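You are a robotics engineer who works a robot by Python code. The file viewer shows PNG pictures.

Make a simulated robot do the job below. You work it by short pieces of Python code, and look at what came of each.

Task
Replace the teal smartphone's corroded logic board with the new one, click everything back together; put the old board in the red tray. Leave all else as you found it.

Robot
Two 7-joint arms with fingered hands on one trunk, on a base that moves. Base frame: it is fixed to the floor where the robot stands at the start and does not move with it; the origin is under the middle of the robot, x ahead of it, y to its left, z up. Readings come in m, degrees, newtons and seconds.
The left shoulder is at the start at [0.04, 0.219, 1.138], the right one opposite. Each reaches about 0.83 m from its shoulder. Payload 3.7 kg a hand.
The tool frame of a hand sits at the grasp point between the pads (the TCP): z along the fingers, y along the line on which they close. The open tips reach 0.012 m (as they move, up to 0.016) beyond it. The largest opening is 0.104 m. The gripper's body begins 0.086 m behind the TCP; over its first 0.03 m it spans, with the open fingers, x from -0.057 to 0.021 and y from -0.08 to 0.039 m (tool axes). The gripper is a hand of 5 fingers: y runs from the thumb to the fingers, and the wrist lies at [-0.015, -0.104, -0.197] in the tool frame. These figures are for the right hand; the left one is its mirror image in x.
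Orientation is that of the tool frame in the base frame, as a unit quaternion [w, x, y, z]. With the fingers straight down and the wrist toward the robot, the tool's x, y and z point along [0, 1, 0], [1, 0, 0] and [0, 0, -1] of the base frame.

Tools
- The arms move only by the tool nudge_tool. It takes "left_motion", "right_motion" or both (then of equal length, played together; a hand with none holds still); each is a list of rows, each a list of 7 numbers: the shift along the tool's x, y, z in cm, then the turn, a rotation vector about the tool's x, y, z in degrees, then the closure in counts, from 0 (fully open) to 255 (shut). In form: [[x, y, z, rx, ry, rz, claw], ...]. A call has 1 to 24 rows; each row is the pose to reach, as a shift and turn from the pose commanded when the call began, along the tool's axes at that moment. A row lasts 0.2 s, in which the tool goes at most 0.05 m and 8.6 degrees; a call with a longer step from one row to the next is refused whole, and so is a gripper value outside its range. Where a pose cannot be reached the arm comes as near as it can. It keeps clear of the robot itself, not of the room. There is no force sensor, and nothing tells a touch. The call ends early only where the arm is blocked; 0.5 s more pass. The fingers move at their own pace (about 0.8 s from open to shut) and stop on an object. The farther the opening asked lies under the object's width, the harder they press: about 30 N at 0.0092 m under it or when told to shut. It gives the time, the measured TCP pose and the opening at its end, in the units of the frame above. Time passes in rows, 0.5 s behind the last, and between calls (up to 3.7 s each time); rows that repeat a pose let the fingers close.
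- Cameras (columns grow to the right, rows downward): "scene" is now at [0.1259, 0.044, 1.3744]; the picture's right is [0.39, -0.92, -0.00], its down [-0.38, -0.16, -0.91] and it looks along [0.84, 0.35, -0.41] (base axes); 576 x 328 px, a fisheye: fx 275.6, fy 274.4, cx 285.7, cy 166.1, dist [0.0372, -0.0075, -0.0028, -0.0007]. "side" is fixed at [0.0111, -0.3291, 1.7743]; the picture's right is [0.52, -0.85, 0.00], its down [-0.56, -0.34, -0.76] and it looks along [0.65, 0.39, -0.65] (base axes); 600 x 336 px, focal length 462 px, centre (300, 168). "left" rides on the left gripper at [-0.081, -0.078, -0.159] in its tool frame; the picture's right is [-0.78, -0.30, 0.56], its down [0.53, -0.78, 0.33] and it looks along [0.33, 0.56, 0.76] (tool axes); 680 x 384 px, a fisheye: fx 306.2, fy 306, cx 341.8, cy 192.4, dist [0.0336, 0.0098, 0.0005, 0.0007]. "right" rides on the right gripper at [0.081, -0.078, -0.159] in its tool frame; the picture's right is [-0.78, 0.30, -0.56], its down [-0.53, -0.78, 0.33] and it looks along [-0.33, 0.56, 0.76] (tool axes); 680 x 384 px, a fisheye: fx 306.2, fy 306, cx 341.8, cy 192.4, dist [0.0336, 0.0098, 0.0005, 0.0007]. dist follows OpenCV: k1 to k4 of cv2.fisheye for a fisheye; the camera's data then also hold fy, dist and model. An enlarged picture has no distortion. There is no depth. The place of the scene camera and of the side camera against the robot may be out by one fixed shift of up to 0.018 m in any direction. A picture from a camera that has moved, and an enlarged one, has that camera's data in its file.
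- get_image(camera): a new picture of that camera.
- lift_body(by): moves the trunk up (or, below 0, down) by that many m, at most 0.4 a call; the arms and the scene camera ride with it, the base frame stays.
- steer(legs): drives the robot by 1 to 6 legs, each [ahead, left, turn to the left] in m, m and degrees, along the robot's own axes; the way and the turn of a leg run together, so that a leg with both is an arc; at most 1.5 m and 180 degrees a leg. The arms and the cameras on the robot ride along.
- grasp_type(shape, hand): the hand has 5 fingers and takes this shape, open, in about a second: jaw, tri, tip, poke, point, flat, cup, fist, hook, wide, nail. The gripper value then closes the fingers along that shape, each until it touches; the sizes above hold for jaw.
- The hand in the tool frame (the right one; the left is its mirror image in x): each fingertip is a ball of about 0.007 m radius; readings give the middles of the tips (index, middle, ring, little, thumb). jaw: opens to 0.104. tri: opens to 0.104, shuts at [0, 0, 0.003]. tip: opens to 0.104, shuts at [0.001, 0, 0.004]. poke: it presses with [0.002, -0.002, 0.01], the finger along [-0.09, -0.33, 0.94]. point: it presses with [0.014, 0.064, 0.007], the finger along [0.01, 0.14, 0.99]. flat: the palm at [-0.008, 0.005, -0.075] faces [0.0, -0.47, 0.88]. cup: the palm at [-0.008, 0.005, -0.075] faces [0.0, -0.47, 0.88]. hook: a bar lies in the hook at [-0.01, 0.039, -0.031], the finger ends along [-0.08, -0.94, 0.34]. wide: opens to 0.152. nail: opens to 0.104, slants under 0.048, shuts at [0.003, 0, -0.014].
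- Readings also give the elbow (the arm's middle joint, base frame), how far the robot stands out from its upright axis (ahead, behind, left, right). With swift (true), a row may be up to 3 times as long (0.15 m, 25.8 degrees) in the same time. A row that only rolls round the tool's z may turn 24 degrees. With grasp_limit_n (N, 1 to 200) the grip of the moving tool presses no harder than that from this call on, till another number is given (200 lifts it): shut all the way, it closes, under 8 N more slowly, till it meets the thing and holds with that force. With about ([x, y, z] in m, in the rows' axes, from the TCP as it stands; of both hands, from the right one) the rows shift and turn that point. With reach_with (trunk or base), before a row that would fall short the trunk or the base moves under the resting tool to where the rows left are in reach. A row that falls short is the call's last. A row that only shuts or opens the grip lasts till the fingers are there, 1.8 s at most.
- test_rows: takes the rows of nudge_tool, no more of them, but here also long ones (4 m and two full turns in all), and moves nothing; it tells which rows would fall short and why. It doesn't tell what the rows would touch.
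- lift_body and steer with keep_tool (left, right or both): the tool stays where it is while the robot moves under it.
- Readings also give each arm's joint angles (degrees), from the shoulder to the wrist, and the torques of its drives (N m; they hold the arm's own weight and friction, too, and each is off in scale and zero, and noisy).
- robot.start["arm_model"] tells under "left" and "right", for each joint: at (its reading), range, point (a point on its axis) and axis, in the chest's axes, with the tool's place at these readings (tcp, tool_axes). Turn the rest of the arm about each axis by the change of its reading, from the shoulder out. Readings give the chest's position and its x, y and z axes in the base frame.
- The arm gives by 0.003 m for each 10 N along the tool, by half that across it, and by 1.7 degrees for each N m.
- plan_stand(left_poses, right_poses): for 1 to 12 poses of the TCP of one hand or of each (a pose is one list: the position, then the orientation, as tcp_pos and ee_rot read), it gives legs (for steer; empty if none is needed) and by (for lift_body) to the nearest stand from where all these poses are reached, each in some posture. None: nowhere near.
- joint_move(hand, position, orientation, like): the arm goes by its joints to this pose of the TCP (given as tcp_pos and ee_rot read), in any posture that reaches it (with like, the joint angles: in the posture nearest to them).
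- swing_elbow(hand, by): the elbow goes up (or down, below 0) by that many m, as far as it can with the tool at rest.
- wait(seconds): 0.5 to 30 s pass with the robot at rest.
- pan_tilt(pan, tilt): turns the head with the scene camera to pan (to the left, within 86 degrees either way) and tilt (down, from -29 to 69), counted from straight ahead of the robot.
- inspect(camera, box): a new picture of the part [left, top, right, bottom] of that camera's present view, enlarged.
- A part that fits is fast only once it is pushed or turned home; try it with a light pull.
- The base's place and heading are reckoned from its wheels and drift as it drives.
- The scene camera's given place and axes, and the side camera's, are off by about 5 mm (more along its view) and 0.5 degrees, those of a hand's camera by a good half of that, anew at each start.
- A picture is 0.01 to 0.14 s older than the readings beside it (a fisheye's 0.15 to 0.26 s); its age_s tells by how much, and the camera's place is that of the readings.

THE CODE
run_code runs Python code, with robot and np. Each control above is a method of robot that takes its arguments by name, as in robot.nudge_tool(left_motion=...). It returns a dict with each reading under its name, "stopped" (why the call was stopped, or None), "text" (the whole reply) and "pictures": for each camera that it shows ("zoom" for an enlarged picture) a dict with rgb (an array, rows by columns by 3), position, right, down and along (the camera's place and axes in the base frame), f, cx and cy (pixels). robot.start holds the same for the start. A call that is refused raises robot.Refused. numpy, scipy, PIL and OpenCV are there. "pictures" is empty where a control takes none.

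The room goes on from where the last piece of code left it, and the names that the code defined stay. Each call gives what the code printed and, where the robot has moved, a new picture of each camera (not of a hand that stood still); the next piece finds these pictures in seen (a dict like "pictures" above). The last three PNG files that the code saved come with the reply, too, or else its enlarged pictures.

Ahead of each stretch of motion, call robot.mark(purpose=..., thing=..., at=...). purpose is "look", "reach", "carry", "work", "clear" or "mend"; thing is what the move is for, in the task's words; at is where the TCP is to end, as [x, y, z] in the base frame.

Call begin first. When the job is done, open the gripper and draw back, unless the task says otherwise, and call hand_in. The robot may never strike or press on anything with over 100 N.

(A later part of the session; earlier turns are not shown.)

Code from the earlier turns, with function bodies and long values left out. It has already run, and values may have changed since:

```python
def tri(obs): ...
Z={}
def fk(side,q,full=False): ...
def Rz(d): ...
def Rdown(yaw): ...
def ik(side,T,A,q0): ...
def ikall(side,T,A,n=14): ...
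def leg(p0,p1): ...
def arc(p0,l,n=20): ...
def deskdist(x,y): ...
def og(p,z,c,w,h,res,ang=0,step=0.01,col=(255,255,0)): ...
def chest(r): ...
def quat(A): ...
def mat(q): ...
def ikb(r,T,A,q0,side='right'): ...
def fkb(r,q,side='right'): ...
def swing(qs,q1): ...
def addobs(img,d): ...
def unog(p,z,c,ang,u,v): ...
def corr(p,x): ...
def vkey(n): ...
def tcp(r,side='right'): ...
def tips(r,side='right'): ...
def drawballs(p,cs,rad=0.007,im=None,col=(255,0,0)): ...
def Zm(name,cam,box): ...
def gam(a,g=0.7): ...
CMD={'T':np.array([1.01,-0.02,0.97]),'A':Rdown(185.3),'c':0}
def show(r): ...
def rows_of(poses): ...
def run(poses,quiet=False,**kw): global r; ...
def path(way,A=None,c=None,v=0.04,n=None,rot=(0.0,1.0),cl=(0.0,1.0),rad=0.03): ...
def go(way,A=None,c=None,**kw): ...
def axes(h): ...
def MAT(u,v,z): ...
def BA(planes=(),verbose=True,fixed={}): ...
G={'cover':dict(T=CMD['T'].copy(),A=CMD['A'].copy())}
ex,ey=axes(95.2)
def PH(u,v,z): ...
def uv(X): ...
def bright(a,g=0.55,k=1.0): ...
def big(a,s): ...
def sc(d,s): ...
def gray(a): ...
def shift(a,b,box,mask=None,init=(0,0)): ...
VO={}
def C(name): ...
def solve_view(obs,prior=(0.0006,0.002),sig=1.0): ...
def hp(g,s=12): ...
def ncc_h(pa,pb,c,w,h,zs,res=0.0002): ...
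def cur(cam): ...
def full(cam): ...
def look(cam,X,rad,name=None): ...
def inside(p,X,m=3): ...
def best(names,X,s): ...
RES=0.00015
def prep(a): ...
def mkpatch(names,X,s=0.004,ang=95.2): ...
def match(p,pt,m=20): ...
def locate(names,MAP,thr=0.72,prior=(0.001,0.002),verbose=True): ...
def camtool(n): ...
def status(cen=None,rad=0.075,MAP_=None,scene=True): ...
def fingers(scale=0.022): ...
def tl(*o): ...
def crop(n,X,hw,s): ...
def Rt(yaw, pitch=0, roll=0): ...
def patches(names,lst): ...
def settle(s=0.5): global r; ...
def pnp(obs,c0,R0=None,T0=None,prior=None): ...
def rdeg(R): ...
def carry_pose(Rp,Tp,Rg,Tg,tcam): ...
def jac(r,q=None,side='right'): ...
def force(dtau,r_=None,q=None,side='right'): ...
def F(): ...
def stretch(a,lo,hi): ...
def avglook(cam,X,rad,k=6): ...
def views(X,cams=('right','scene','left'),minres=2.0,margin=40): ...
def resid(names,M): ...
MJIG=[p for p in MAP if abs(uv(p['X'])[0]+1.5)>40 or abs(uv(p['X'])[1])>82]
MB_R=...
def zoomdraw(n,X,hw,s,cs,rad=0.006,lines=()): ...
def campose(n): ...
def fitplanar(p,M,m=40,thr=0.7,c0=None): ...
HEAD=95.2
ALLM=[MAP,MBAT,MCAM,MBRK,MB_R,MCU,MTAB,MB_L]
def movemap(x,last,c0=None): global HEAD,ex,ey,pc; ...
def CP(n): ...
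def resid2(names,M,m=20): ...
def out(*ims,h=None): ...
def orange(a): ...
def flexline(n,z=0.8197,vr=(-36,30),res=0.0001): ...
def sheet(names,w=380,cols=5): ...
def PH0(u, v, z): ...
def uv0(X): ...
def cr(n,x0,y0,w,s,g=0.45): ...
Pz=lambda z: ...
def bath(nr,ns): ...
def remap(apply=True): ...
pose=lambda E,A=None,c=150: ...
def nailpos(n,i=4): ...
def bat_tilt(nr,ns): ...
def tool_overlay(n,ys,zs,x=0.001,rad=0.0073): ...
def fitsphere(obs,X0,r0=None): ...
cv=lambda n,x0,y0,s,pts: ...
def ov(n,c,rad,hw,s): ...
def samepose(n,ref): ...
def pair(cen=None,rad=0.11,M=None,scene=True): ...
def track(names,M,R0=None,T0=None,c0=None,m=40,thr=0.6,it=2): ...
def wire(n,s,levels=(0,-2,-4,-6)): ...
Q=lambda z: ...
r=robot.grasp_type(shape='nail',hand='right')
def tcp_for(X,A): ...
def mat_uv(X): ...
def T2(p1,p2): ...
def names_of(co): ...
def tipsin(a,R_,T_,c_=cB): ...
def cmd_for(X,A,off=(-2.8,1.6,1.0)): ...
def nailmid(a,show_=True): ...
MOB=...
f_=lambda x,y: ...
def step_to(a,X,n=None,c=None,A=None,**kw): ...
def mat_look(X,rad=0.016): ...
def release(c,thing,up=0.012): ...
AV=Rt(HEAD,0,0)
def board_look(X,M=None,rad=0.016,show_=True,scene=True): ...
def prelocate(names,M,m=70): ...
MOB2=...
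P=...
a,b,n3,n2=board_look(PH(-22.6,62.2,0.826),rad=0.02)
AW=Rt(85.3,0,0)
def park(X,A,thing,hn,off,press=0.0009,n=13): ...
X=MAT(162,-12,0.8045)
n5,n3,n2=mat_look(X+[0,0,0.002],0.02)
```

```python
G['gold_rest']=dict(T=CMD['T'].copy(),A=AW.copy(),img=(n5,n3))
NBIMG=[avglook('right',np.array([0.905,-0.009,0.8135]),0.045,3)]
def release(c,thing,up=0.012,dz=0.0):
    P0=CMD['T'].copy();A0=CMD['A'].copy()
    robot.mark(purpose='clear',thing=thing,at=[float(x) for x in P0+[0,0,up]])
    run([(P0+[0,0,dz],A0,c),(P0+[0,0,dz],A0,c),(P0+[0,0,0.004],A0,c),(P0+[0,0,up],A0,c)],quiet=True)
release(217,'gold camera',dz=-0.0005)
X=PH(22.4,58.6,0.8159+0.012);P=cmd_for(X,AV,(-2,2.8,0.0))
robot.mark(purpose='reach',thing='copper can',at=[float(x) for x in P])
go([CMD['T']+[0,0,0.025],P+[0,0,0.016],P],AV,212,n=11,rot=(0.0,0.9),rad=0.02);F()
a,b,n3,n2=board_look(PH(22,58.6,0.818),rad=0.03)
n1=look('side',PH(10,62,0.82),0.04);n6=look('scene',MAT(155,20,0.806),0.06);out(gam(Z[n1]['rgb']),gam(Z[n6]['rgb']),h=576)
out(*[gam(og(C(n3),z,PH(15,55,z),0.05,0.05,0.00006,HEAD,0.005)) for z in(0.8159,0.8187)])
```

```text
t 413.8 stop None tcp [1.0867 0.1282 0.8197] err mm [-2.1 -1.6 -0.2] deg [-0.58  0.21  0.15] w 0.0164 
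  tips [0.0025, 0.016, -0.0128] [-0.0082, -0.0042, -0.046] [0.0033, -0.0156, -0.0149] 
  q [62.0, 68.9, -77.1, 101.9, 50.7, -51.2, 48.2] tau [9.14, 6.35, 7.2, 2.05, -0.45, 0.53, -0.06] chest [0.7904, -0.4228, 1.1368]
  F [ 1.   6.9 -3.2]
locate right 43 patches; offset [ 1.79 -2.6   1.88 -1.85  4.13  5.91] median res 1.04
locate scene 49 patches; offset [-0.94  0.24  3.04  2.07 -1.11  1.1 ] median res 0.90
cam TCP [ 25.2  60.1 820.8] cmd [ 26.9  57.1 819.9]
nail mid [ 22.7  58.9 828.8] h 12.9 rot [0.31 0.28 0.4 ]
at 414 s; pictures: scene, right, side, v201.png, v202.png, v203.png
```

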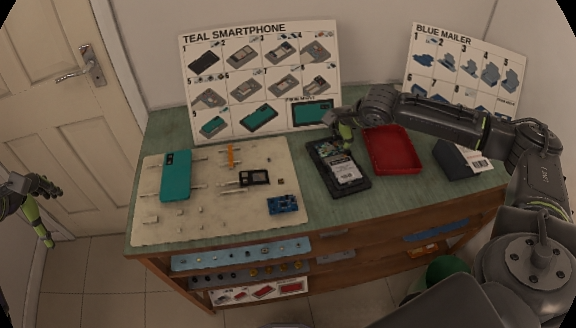

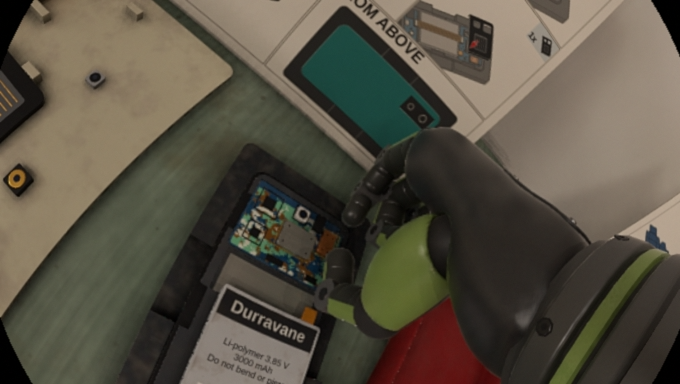

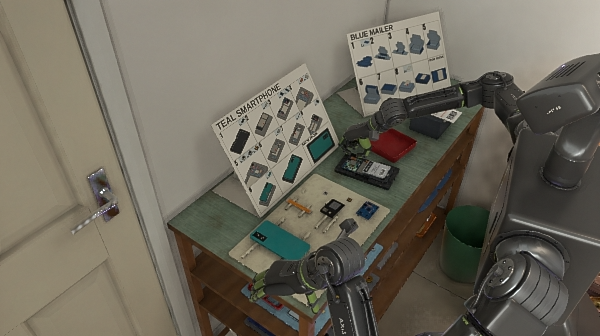

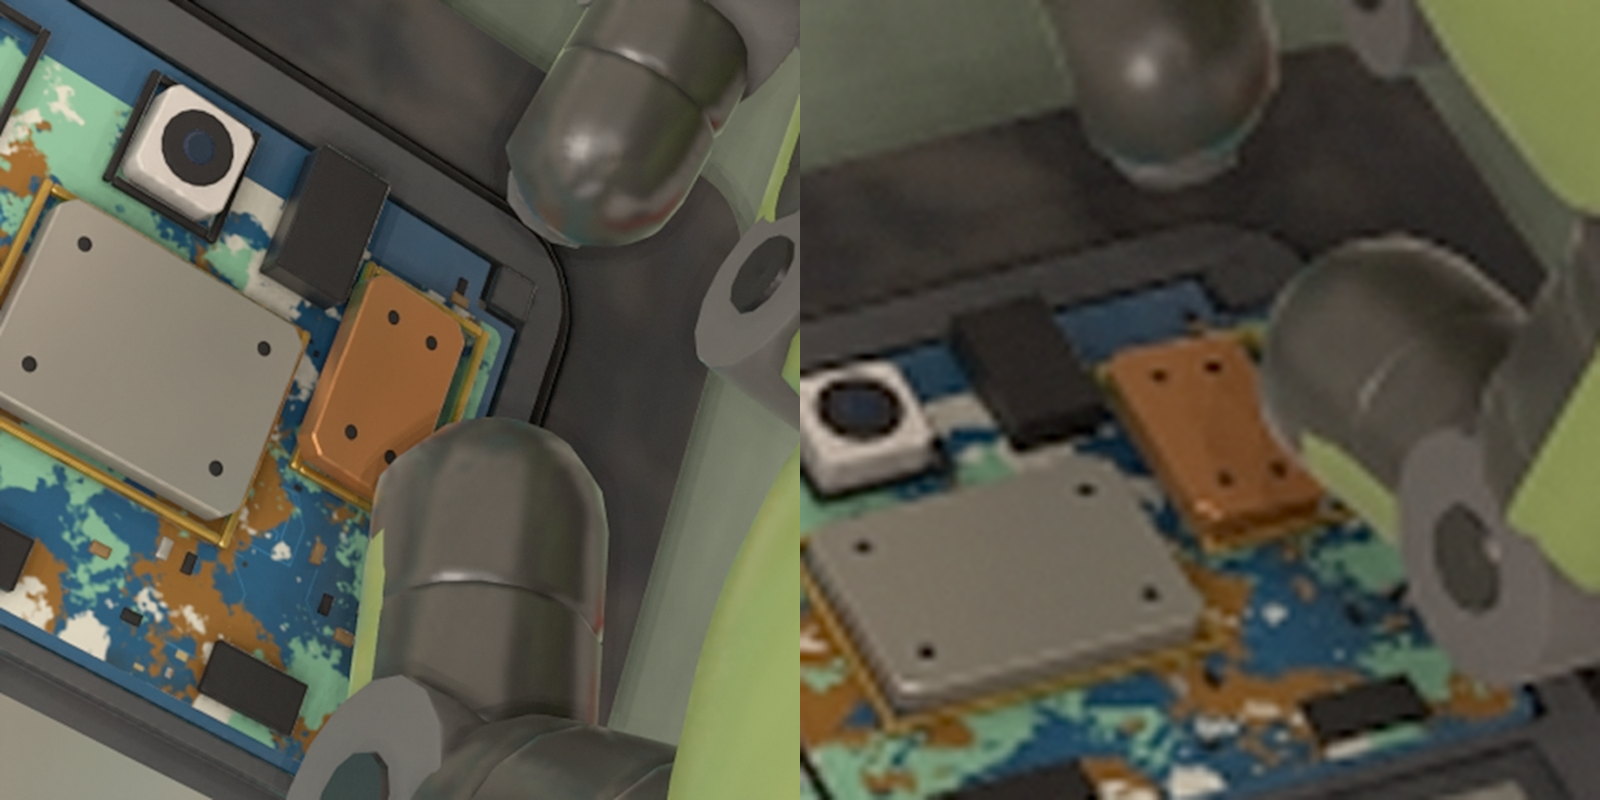

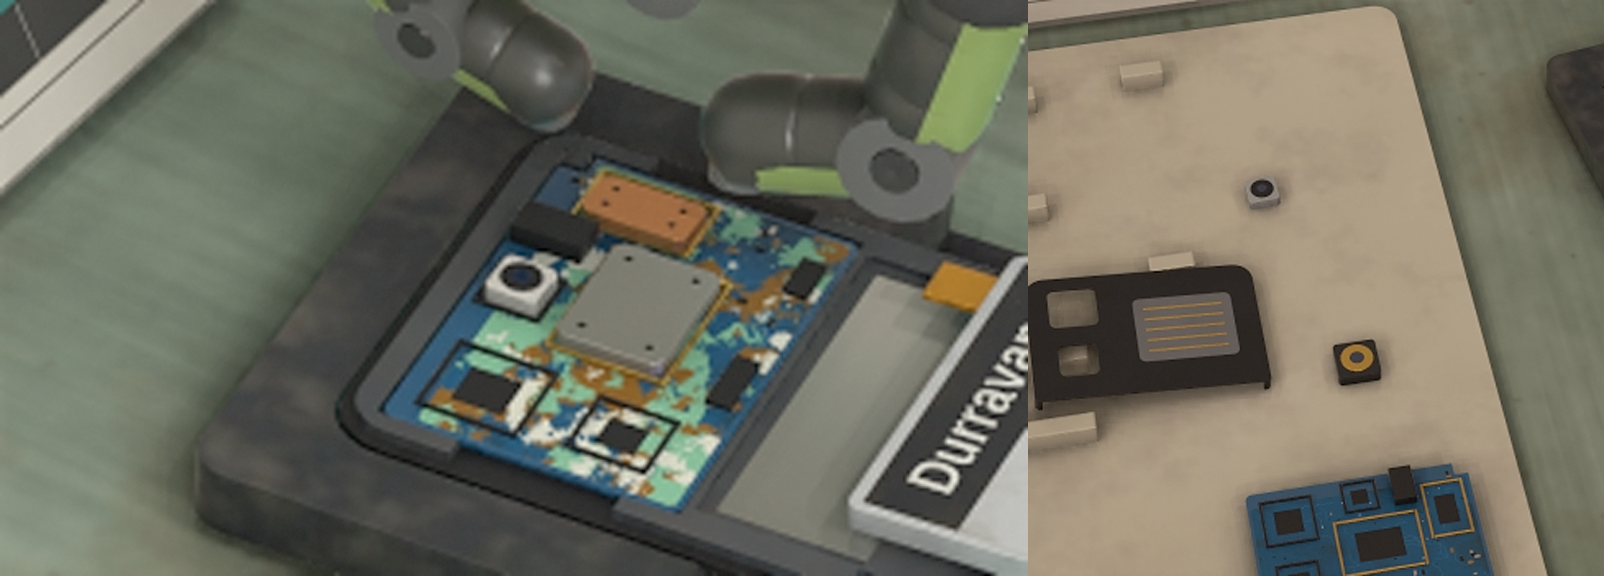

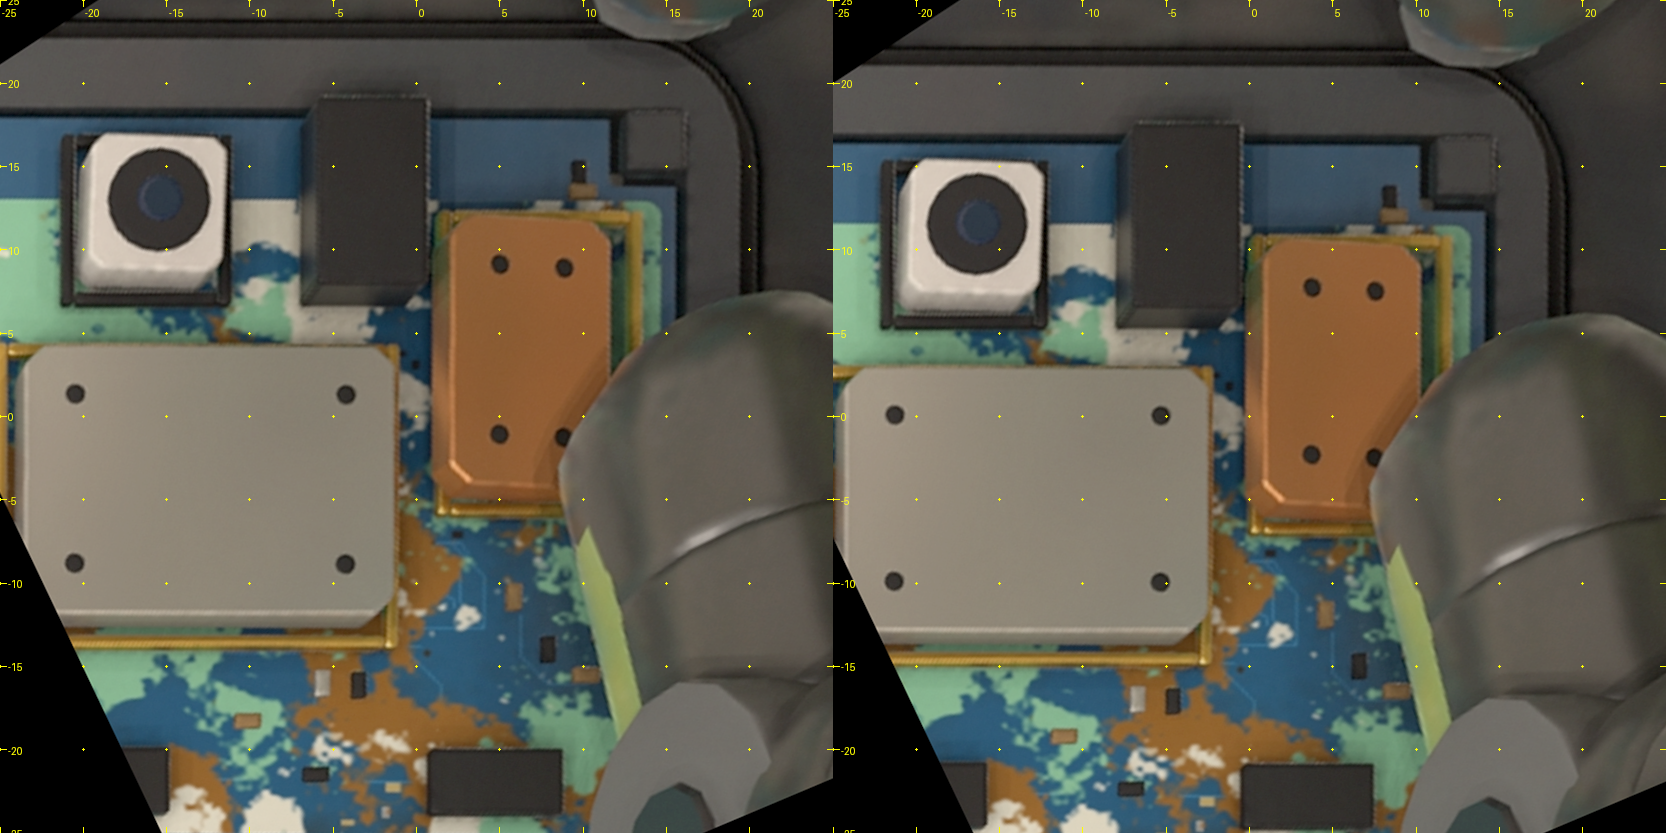

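```python
k=680/800;f_=lambda x,y:((x-800+0.5)/5-0.5+208,(y+0.5)/5-0.5+208)
MOB3=patches([look('right',PH(5,50,0.816),0.045)],[(u,v,0.8159,0.0025) for u,v in((-12,63),(5.5,64),(17,44),(20,39),(12,38),(-14,47),(-14,55),(-20,66),(-26,58),(26,70))]+[(u,v,0.8159,0.004) for u,v in((29,71),(20,74),(-22,42))])
locate([b,n2],MOB+MOB2+MOB3,0.6)
for nm,p1,p2 in(('cu fl',(393,317),(1159,375)),('cu fr',(431,343),(1213,367)),('cu nl',(350,432),(1226,479)),('cu nr',(391,458),(1277,469)),('ag fl',(84,243),(863,546)),('ag fr',(264,348),(1086,489)),('ag nl',(29,363),(927,652)),('ag nr',(215,468),(1150,593)),('front',(198,146),(859,410)),('cu fence nl',(292,468),(1212,549)),('ag fence nr',(224,545),(1222,636))):
    X,e=tri([(C(n3),p1[0]*k,p1[1]*k),(C(n2),*f_(*p2))]);print(nm,uv(X),e)
n4=avglook('right',PH(21,58,0.818),0.013,3)
out(gam(Z[n4]['rgb']),gam(og(CP('z273'),0.8187,PH(15,55,0.8187),0.05,0.05,0.0000735,HEAD,0.005)))
```

```text
locate scene 35 patches; offset [-0.45 -0.69  3.85  0.95 -1.57  2.41] median res 0.75
cu fl [ 18.5  62.6 819.1] [0.0, 0.0]
cu fr [ 22.7  62.7 818.4] [0.0, 0.0]
cu nl [ 18.7  52.7 818.7] [0.0, 0.0]
cu nr [ 22.5  52.6 818.5] [0.2, 0.2]
ag fl [ -6.2  55.3 818.3] [0.0, 0.0]
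ag fr [  9.9  55.3 818.2] [0.0, 0.0]
ag nl [ -6.1  45.4 818. ] [0.0, 0.0]
ag nr [  9.7  45.2 818.4] [0.0, 0.0]
front [ -1.1  67.  818.1] [0.0, 0.0]
cu fence nl [ 16.   48.6 817. ] [0.0, 0.0]
ag fence nr [ 12.8  40.7 817.7] [0.0, 0.0]
at 414 s; pictures: v204.png
```

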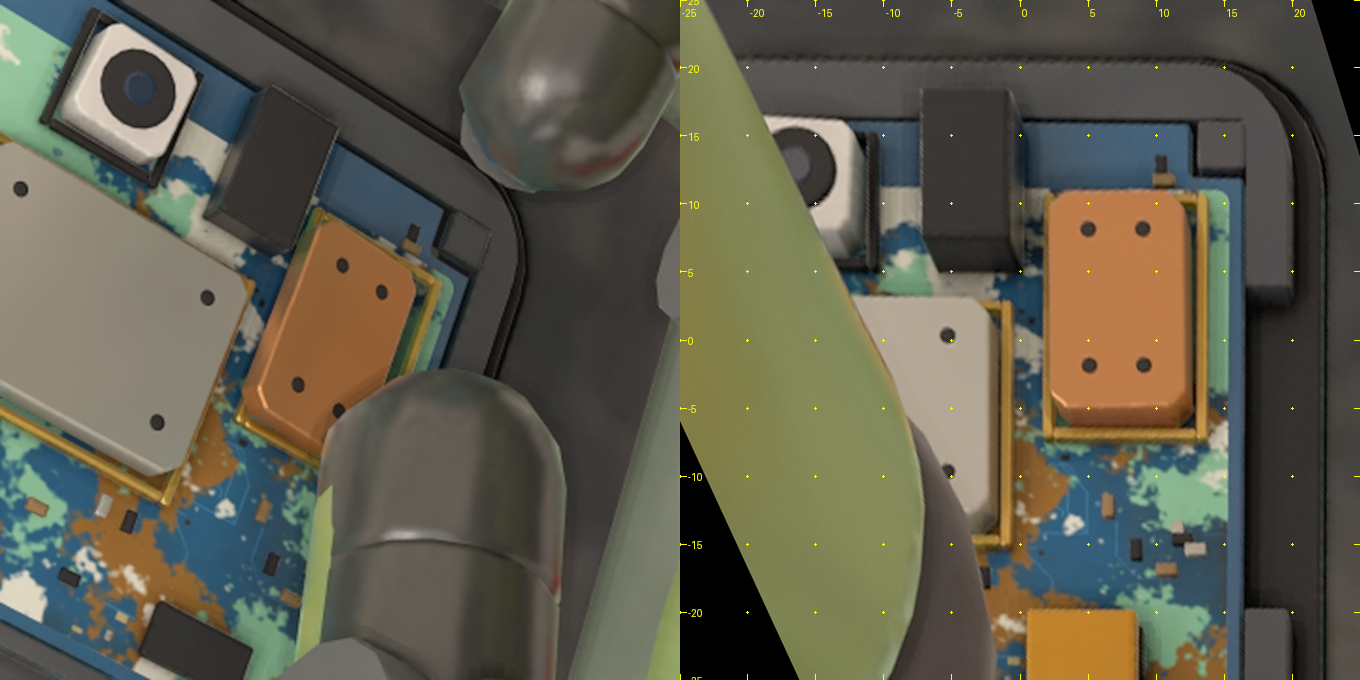

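```python
ALLM.append(MOB3);MBD=MJIG+MOB+MB_R[:4]+MOB2+MOB3
AV1=Rt(HEAD,-1,0)
X=PH(21.9,57.8,0.8159+0.0011)
robot.mark(purpose='reach',thing='copper can',at=[float(x) for x in cmd_for(X,AV1)])
step_to(a,X,A=AV1);F()
a,b,n3,n2=board_look(PH(21,58,0.818),rad=0.02)
```

```text
t 415.2 stop None tcp [1.0867 0.1282 0.8077] err mm [-1.3 -0.5 -0.4] deg [-0.21  0.31  0.04] w 0.0168 
  tips [0.0025, 0.016, -0.0128] [-0.0082, -0.0042, -0.046] [0.0033, -0.0156, -0.0149] 
  q [60.0, 68.8, -77.3, 101.8, 47.4, -48.8, 50.5] tau [8.78, 5.63, 6.68, 1.52, -0.38, 0.29, -0.09] chest [0.7905, -0.423, 1.1368]
  F [ 1.3  7.  -4.7]
locate right 50 patches; offset [ 0.79 -2.34  2.16  0.45 -0.74  1.28] median res 1.02
locate scene 50 patches; offset [-0.81 -0.55  2.75  0.96 -1.39  2.06] median res 0.78
cam TCP [ 24.3  59.  807.7] cmd [ 26.1  56.  808.1]
nail mid [ 21.9  57.6 815.7] h -0.2 rot [ 0.25  0.35 -0.03]
at 416 s; pictures: scene, right, side, v205.png
```

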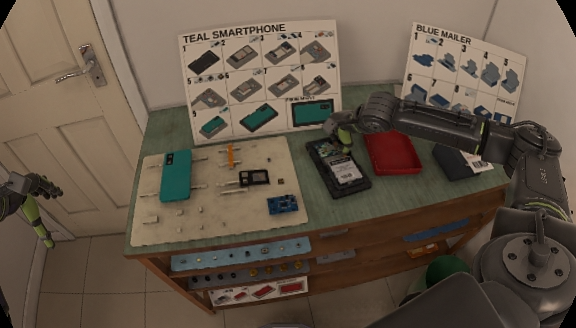

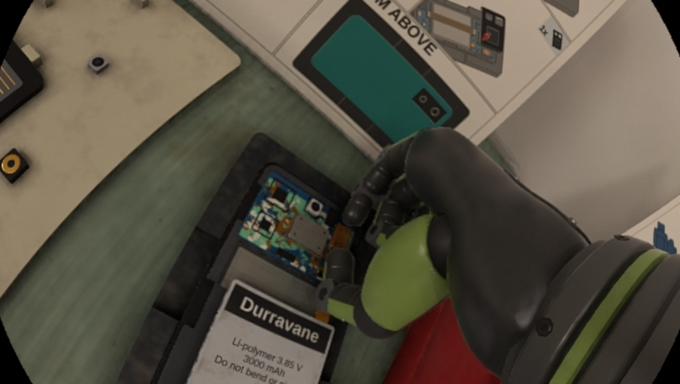

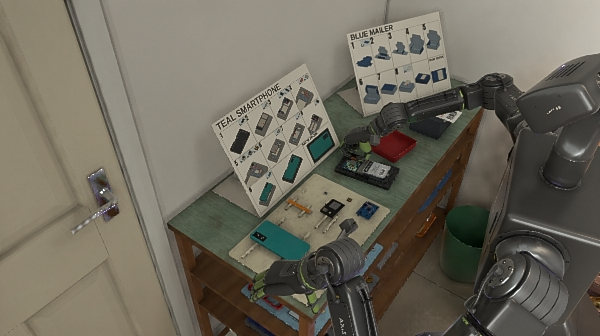

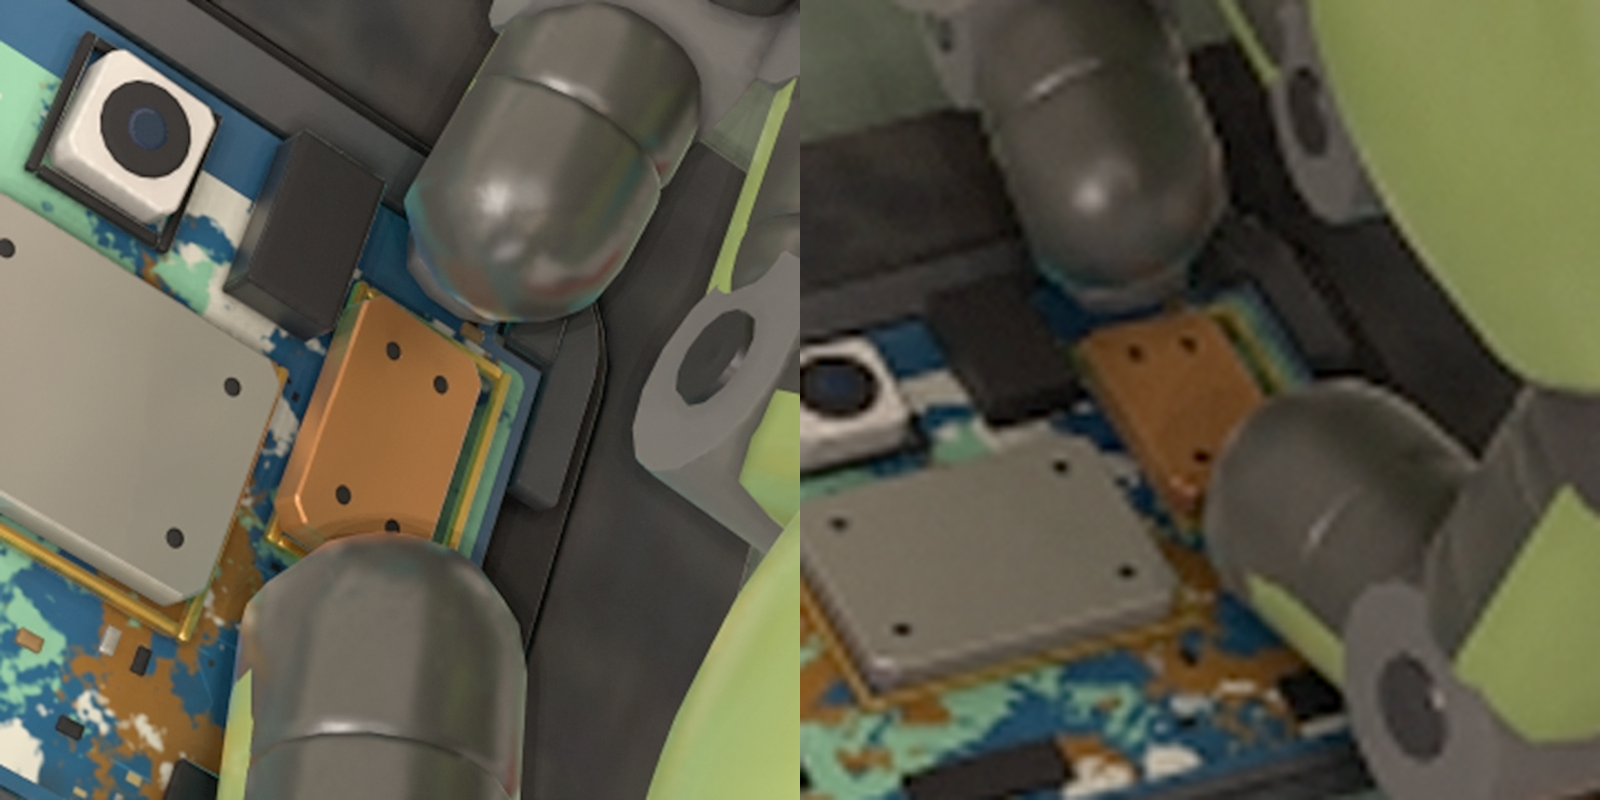

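```python
P=CMD['T']+[0,0,0.0006]
robot.mark(purpose='reach',thing='copper can',at=[float(x) for x in P])
run([(P,AV1,212),(P,AV1,235)],grasp_limit_n=2);F()
a,b,n3,n2=board_look(PH(21,58,0.818),rad=0.02)
```

```text
t 416.8 stop None tcp [1.0867 0.1292 0.8082] err mm [-1.3  0.5 -0.5] deg [-0.21  0.31  0.04] w 0.0134 
  tips [0.0025, 0.0136, -0.014] [-0.0077, -0.0037, -0.0495] [0.0022, -0.0139, -0.0155] 
  q [60.0, 68.7, -77.3, 101.8, 47.3, -48.9, 50.6] tau [8.88, 5.87, 6.75, 1.53, -0.38, 0.37, -0.06] chest [0.7904, -0.4229, 1.1368]
  F [ 1.1  7.3 -4.7]
locate right 49 patches; offset [ 1.39 -2.51  2.22 -0.62 -0.64 -0.24] median res 1.01
locate scene 49 patches; offset [-1.34 -0.52  2.75  1.12 -0.6   1.53] median res 0.61
cam TCP [ 23.5  59.5 807.6] cmd [ 26.1  56.  808.7]
nail mid [ 21.   58.1 815.6] h -0.3 rot [ 0.33  0.28 -0.08]
at 417 s; pictures: scene, right, side, v206.png
```

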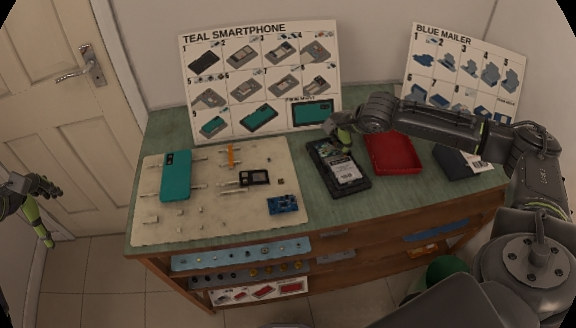

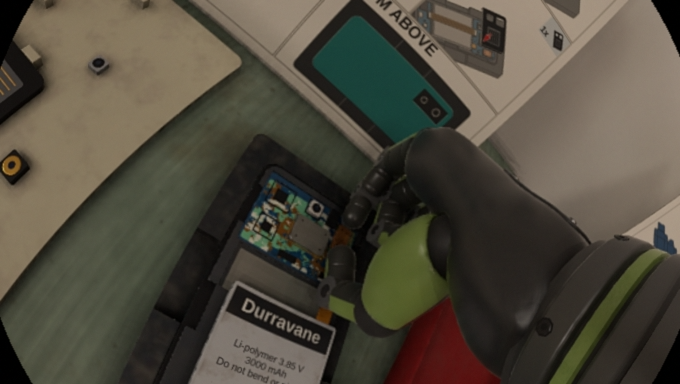

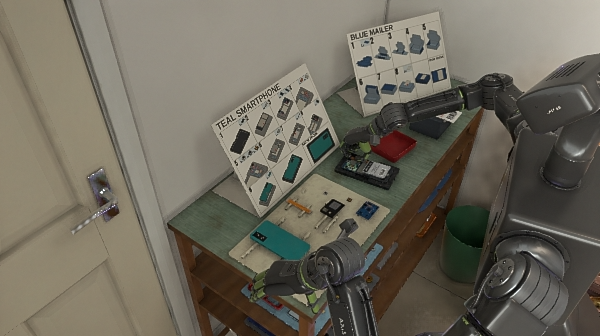

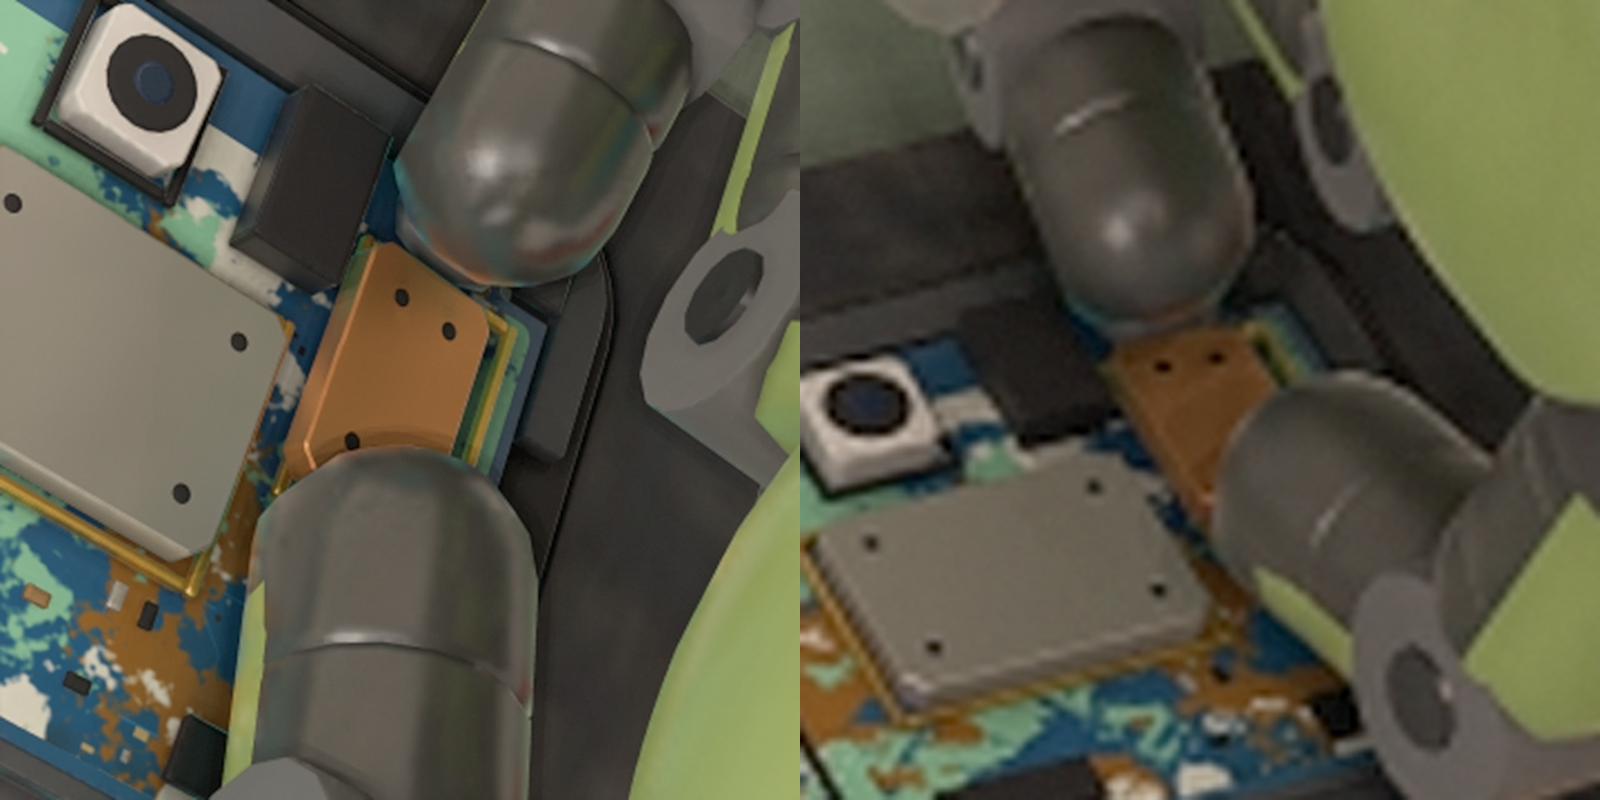

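```python
G['cu']=dict(T=CMD['T'].copy(),A=AV1.copy(),cam=camtool(a),img=(n3,n2))
P=CMD['T']+[0,0,0.010]
robot.mark(purpose='carry',thing='copper can',at=[float(x) for x in P])
go([P],n=7);F()
a,b,n3,n2=board_look(PH(21,58,0.825),rad=0.02)
```

```text
t 418.6 stop None tcp [1.0874 0.1274 0.8191] err mm [-0.6 -1.3  0.4] deg [-0.21  0.31  0.04] w 0.0126 
  tips [0.0025, 0.0136, -0.014] [-0.0075, -0.0032, -0.0506] [0.0022, -0.0139, -0.0155] 
  q [60.9, 69.3, -76.7, 102.6, 48.6, -50.1, 49.7] tau [9.25, 5.66, 7.39, 1.45, -0.44, 0.4, -0.03] chest [0.7905, -0.4228, 1.1368]
  F [ 1.3  6.9 -3.1]
locate right 54 patches; offset [ 0.27 -3.89  0.8  -0.33 -1.04 -2.51] median res 0.99
locate scene 54 patches; offset [-1.78 -0.72  2.19  0.7  -0.11  0.64] median res 0.61
cam TCP [ 24.1  58.8 817.9] cmd [ 26.1  56.  818.7]
nail mid [ 21.7  57.4 825.9] h 10.0 rot [ 0.51  0.19 -0.03]
at 419 s; pictures: scene, right, side, v207.png
```

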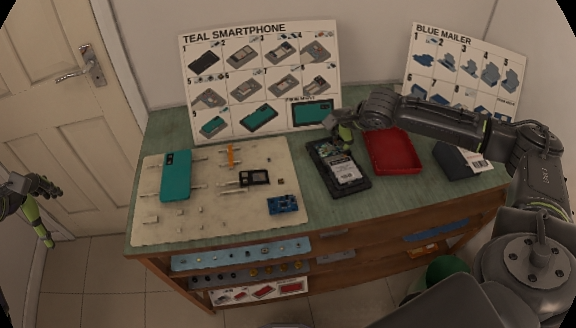

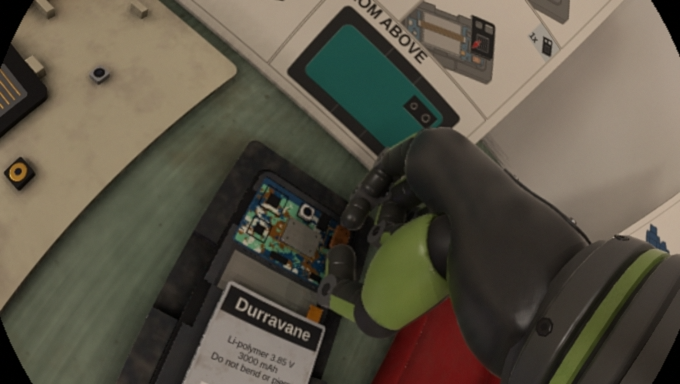

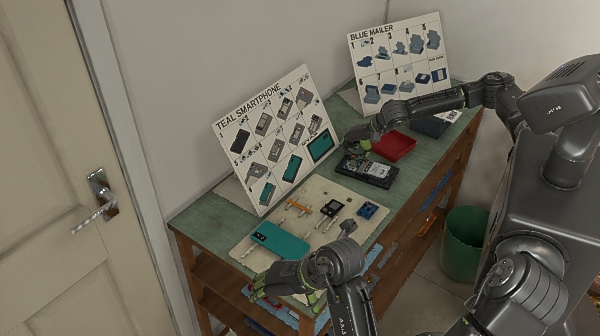

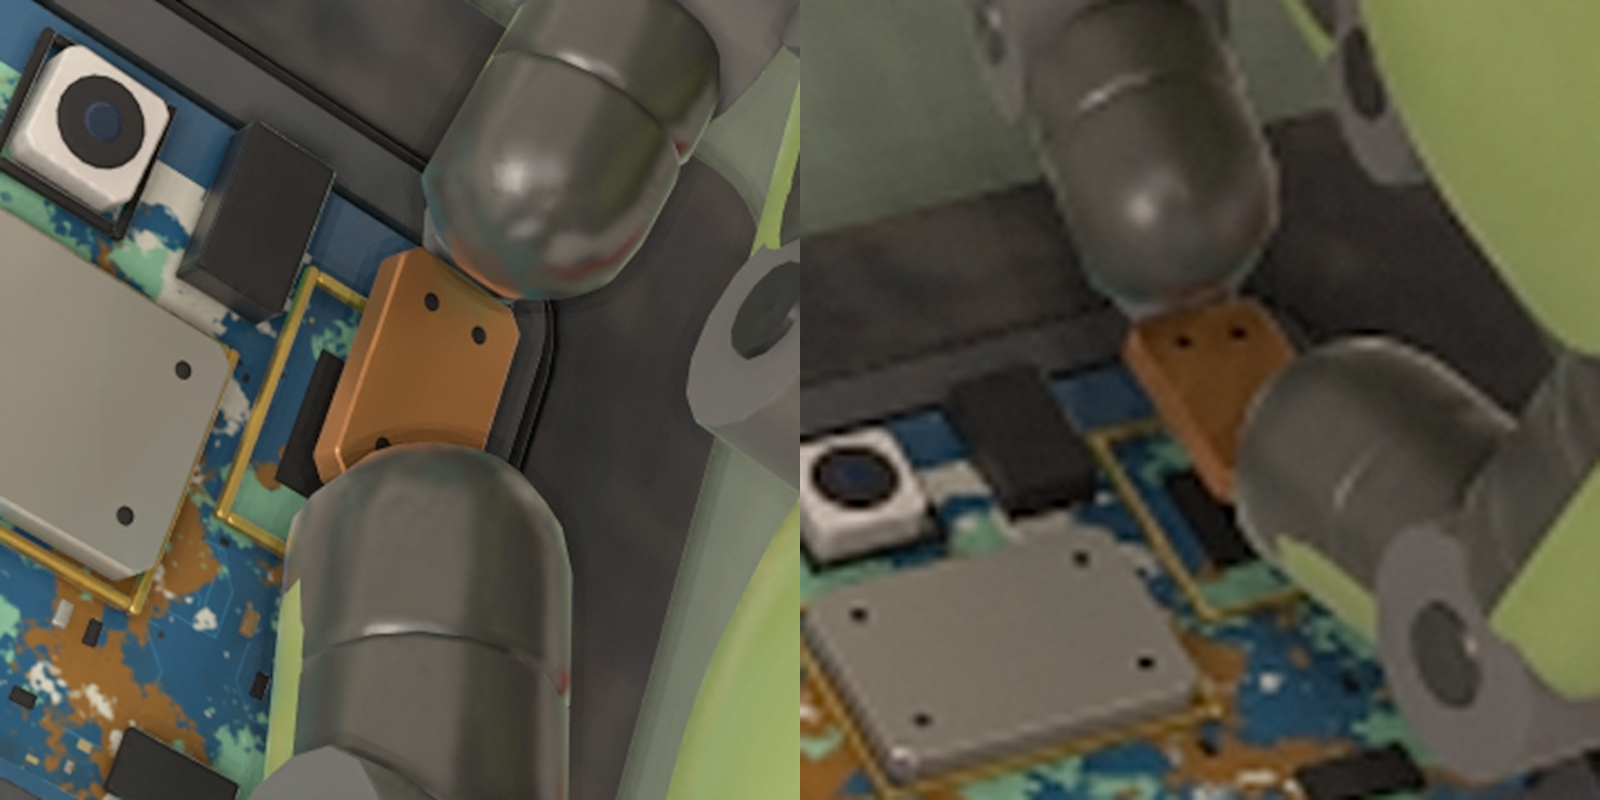

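```python
G['cu2']=dict(T=CMD['T'].copy(),A=AV1.copy(),cam=camtool(a),img=(n3,n2))
X=MAT(88,-70,0.8045);AW1=Rt(85.3,-1,0)
park(X,AW1,'copper can',0.0,(-2,2.8,0.5),n=16,press=0.0005)
n5,n3,n2=mat_look(X+[0,0,0.002],0.02)
```

```text
t 422.5 stop None tcp [0.8388 0.0049 0.7985] err mm [-2.9 -1.7  3. ] deg [-0.08  0.04  0.11] w 0.0125 
  tips [0.0025, 0.0136, -0.014] [-0.0075, -0.0032, -0.0506] [0.0022, -0.0139, -0.0155] 
  q [56.5, 34.8, -83.6, 121.9, 21.7, -95.9, 92.8] tau [7.87, 1.61, 4.48, 2.54, -0.54, 0.08, -0.04] chest [0.7898, -0.4243, 1.136]
  F [-0.6  4.9 -3.9]
at 423 s; pictures: scene, right, side, v208.png
```

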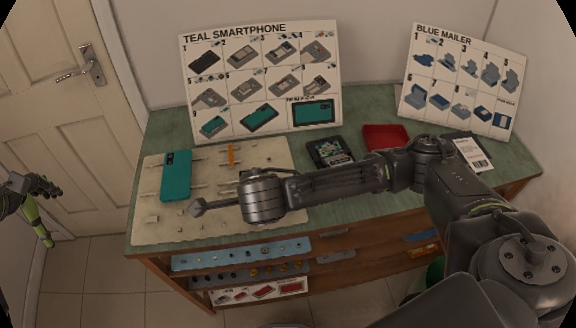

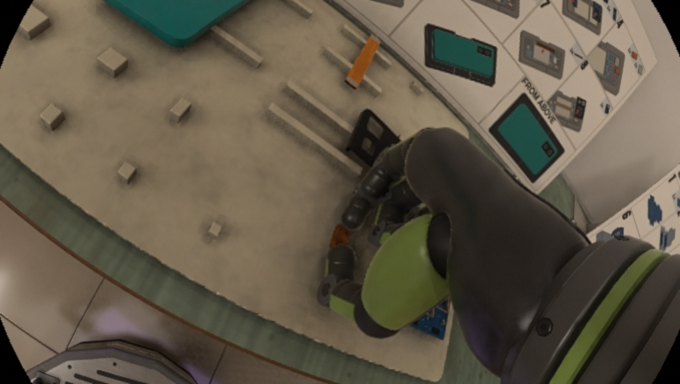

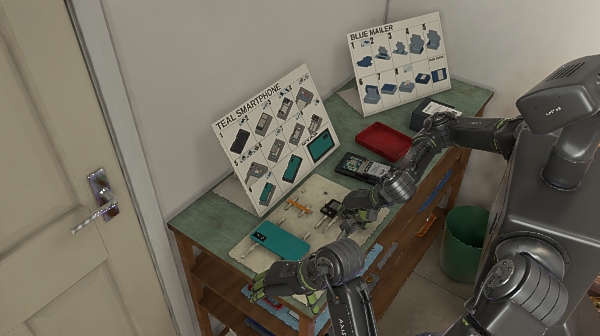

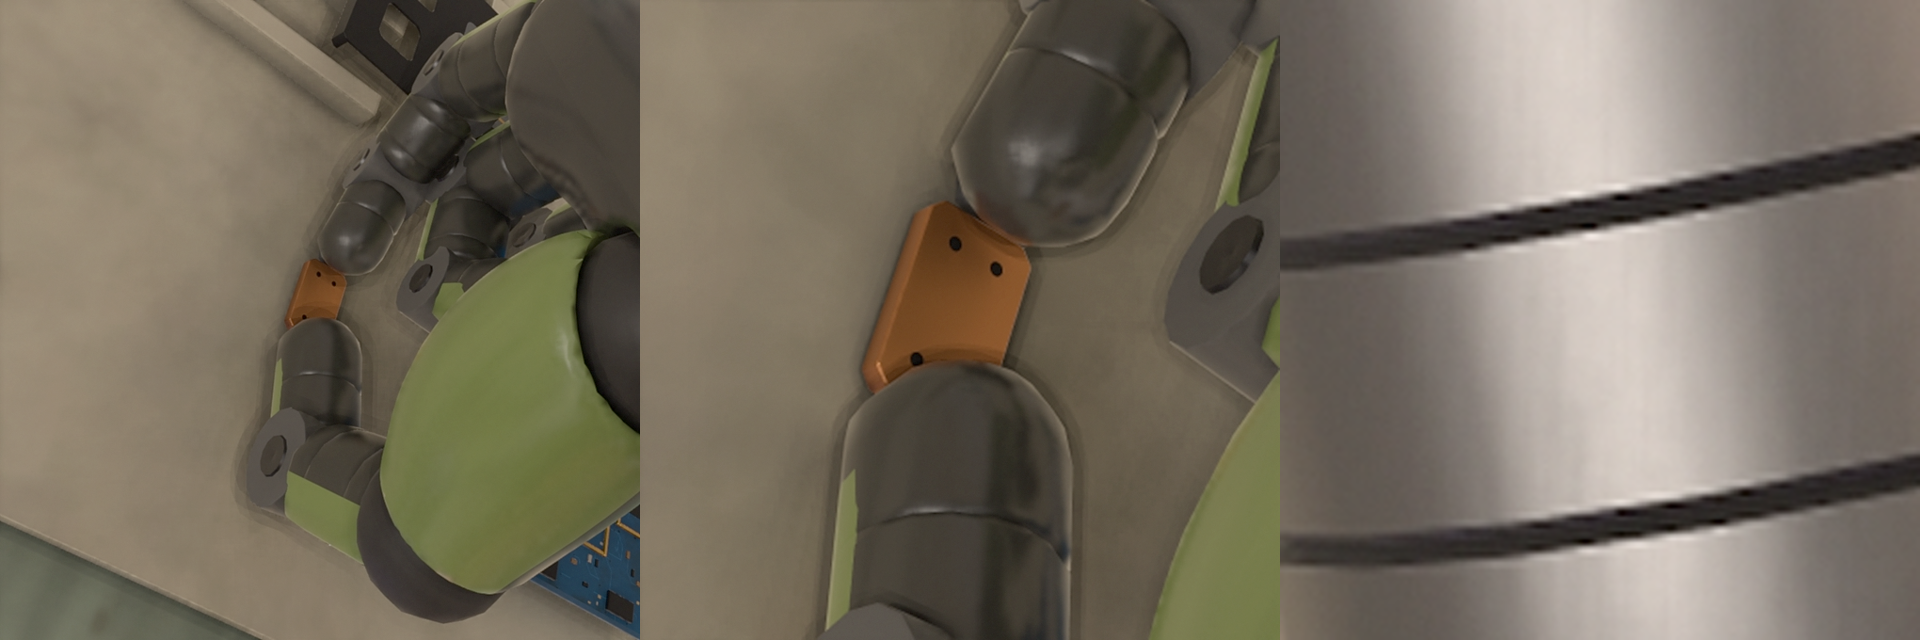

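```python
G['cu_rest']=dict(T=CMD['T'].copy(),A=AW1.copy(),img=(n5,n3))
release(210,'copper can',dz=-0.0003)
AS=Rt(HEAD+90,-0.7,0)
X=PH(1.3,51.3,0.8159+0.012);P=cmd_for(X,AS,(-2.8,1.8,0.0))
robot.mark(purpose='reach',thing='silver can',at=[float(x) for x in P])
go([CMD['T']+[0,0,0.03],P+[0,0,0.018],P],AS,198,n=21,rot=(0.0,0.94),rad=0.02);F()
a,b,n3,n2=board_look(PH(1,50,0.818),rad=0.03)
n6=look('scene',MAT(110,-50,0.806),0.06);out(gam(Z[n6]['rgb']))
```

```text
t 428.9 stop None tcp [1.0634 0.1212 0.819 ] err mm [-1.5 -2.1 -0.9] deg [-0.15  0.11 -0.04] w 0.0223 
  tips [0.003, 0.019, -0.0123] [-0.0084, -0.0041, -0.0475] [0.0028, -0.0192, -0.0151] 
  q [68.6, 53.8, -77.2, 62.8, 119.3, -75.1, -86.7] tau [11.71, 4.27, 6.4, 1.63, 0.58, -0.08, 0.02] chest [0.7905, -0.4227, 1.138]
  F [-0.1 -0.5  0.9]
locate right 57 patches; offset [ 3.67 -0.8  -1.96 -3.51 -0.75  0.52] median res 0.82
locate scene 53 patches; offset [-2.08 -0.64  2.66  1.16  0.63  1.06] median res 0.88
cam TCP [ -0.   53.4 821.2] cmd [  2.7  52.  819.9]
nail mid [  1.3  50.9 829.2] h 13.3 rot [0.31 0.15 0.25]
at 429 s; pictures: scene, right, side, v209.png, v210.png
```

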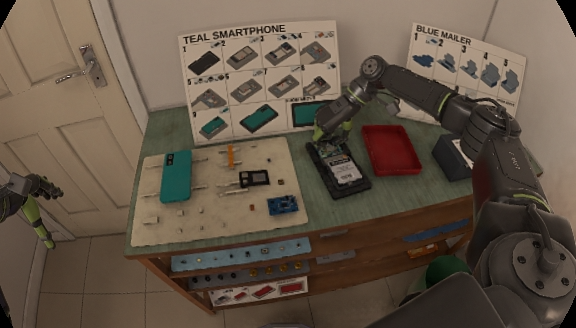

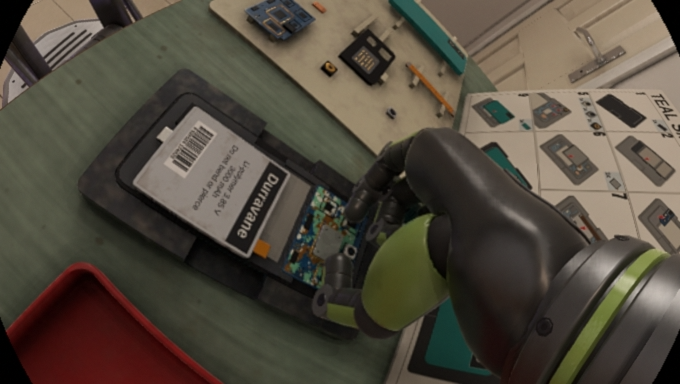

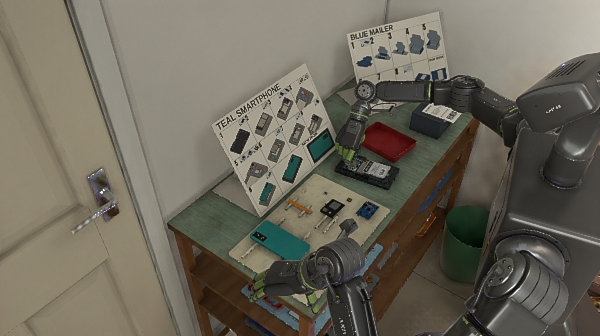

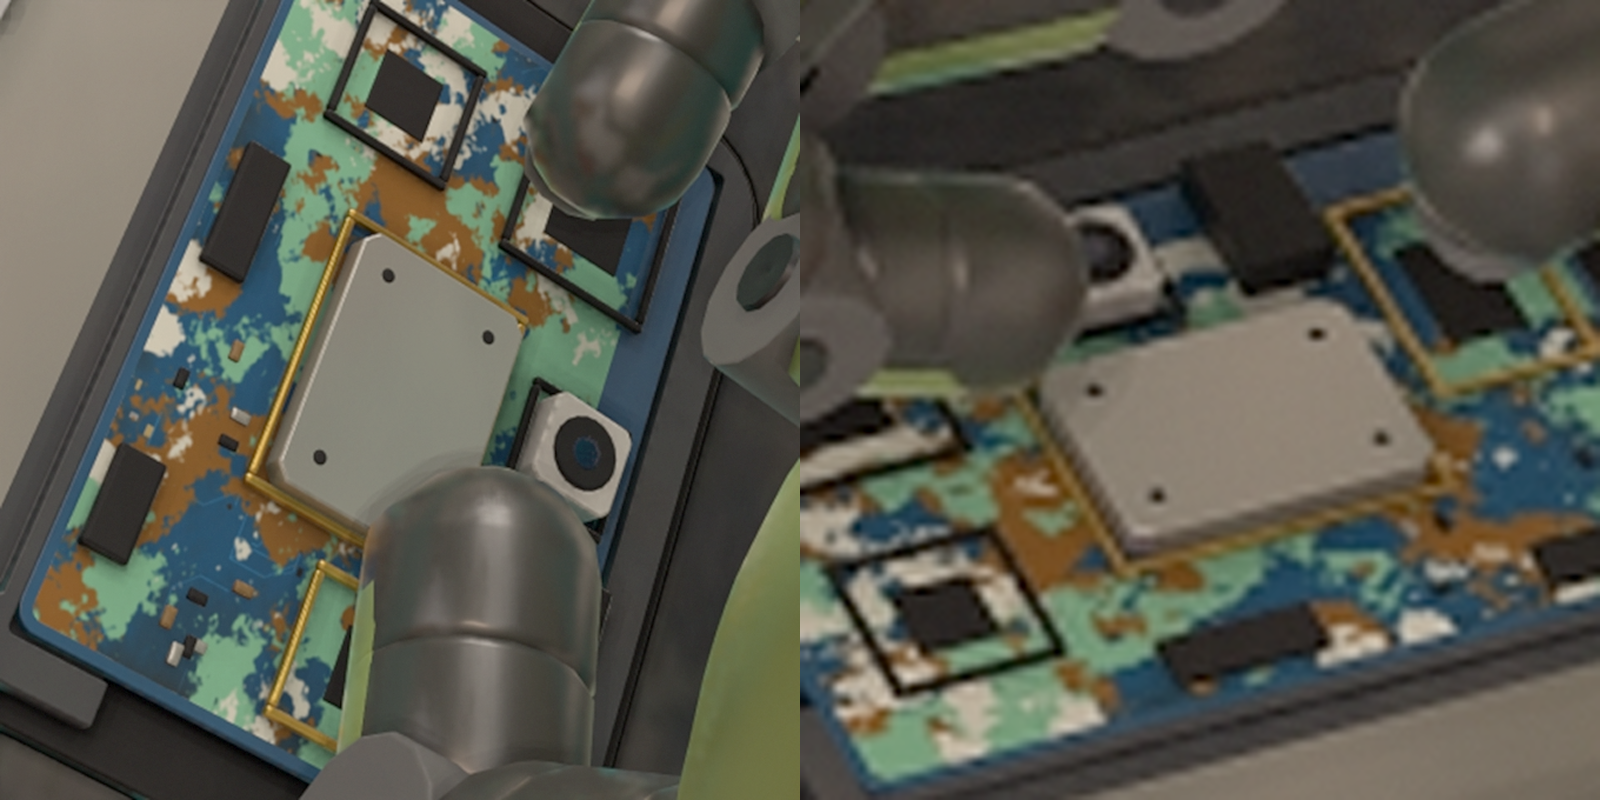

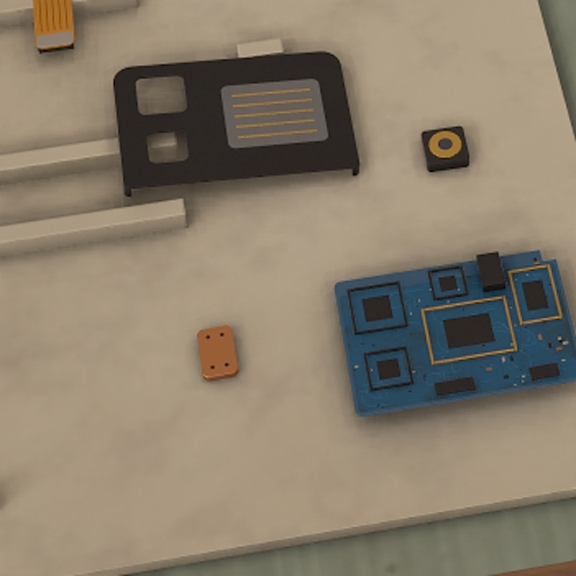

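```python
X=PH(1.3,51.1,0.8159+0.0008)
robot.mark(purpose='reach',thing='silver can',at=[float(x) for x in cmd_for(X,AS)])
step_to(a,X);F()
a,b,n3,n2=board_look(PH(1,50,0.818),rad=0.022)
```

```text
t 430.2 stop None tcp [1.063  0.1221 0.8086] err mm [-1.9 -1.4  1.2] deg [ 0.02  0.11 -0.2 ] w 0.0227 
  tips [0.0031, 0.0185, -0.0138] [-0.0084, -0.0041, -0.0475] [0.0028, -0.0192, -0.0151] 
  q [67.5, 53.0, -77.0, 61.4, 119.2, -74.5, -87.9] tau [10.46, 5.48, 5.62, 0.73, 0.28, -0.14, -0.09] chest [0.7903, -0.4229, 1.138]
  F [ 0.9 -0.6 -0.8]
locate right 54 patches; offset [ 3.19 -1.03  0.4  -1.86 -5.71  0.55] median res 0.84
locate scene 42 patches; offset [-1.8  -1.02  1.91  0.24 -0.03  1.16] median res 0.83
cam TCP [ -0.2  53.5 808.9] cmd [  2.7  52.2 807.4]
nail mid [  1.1  51.  816.9] h 1.0 rot [0.28 0.33 0.23]
at 430 s; pictures: scene, right, side, v211.png
```

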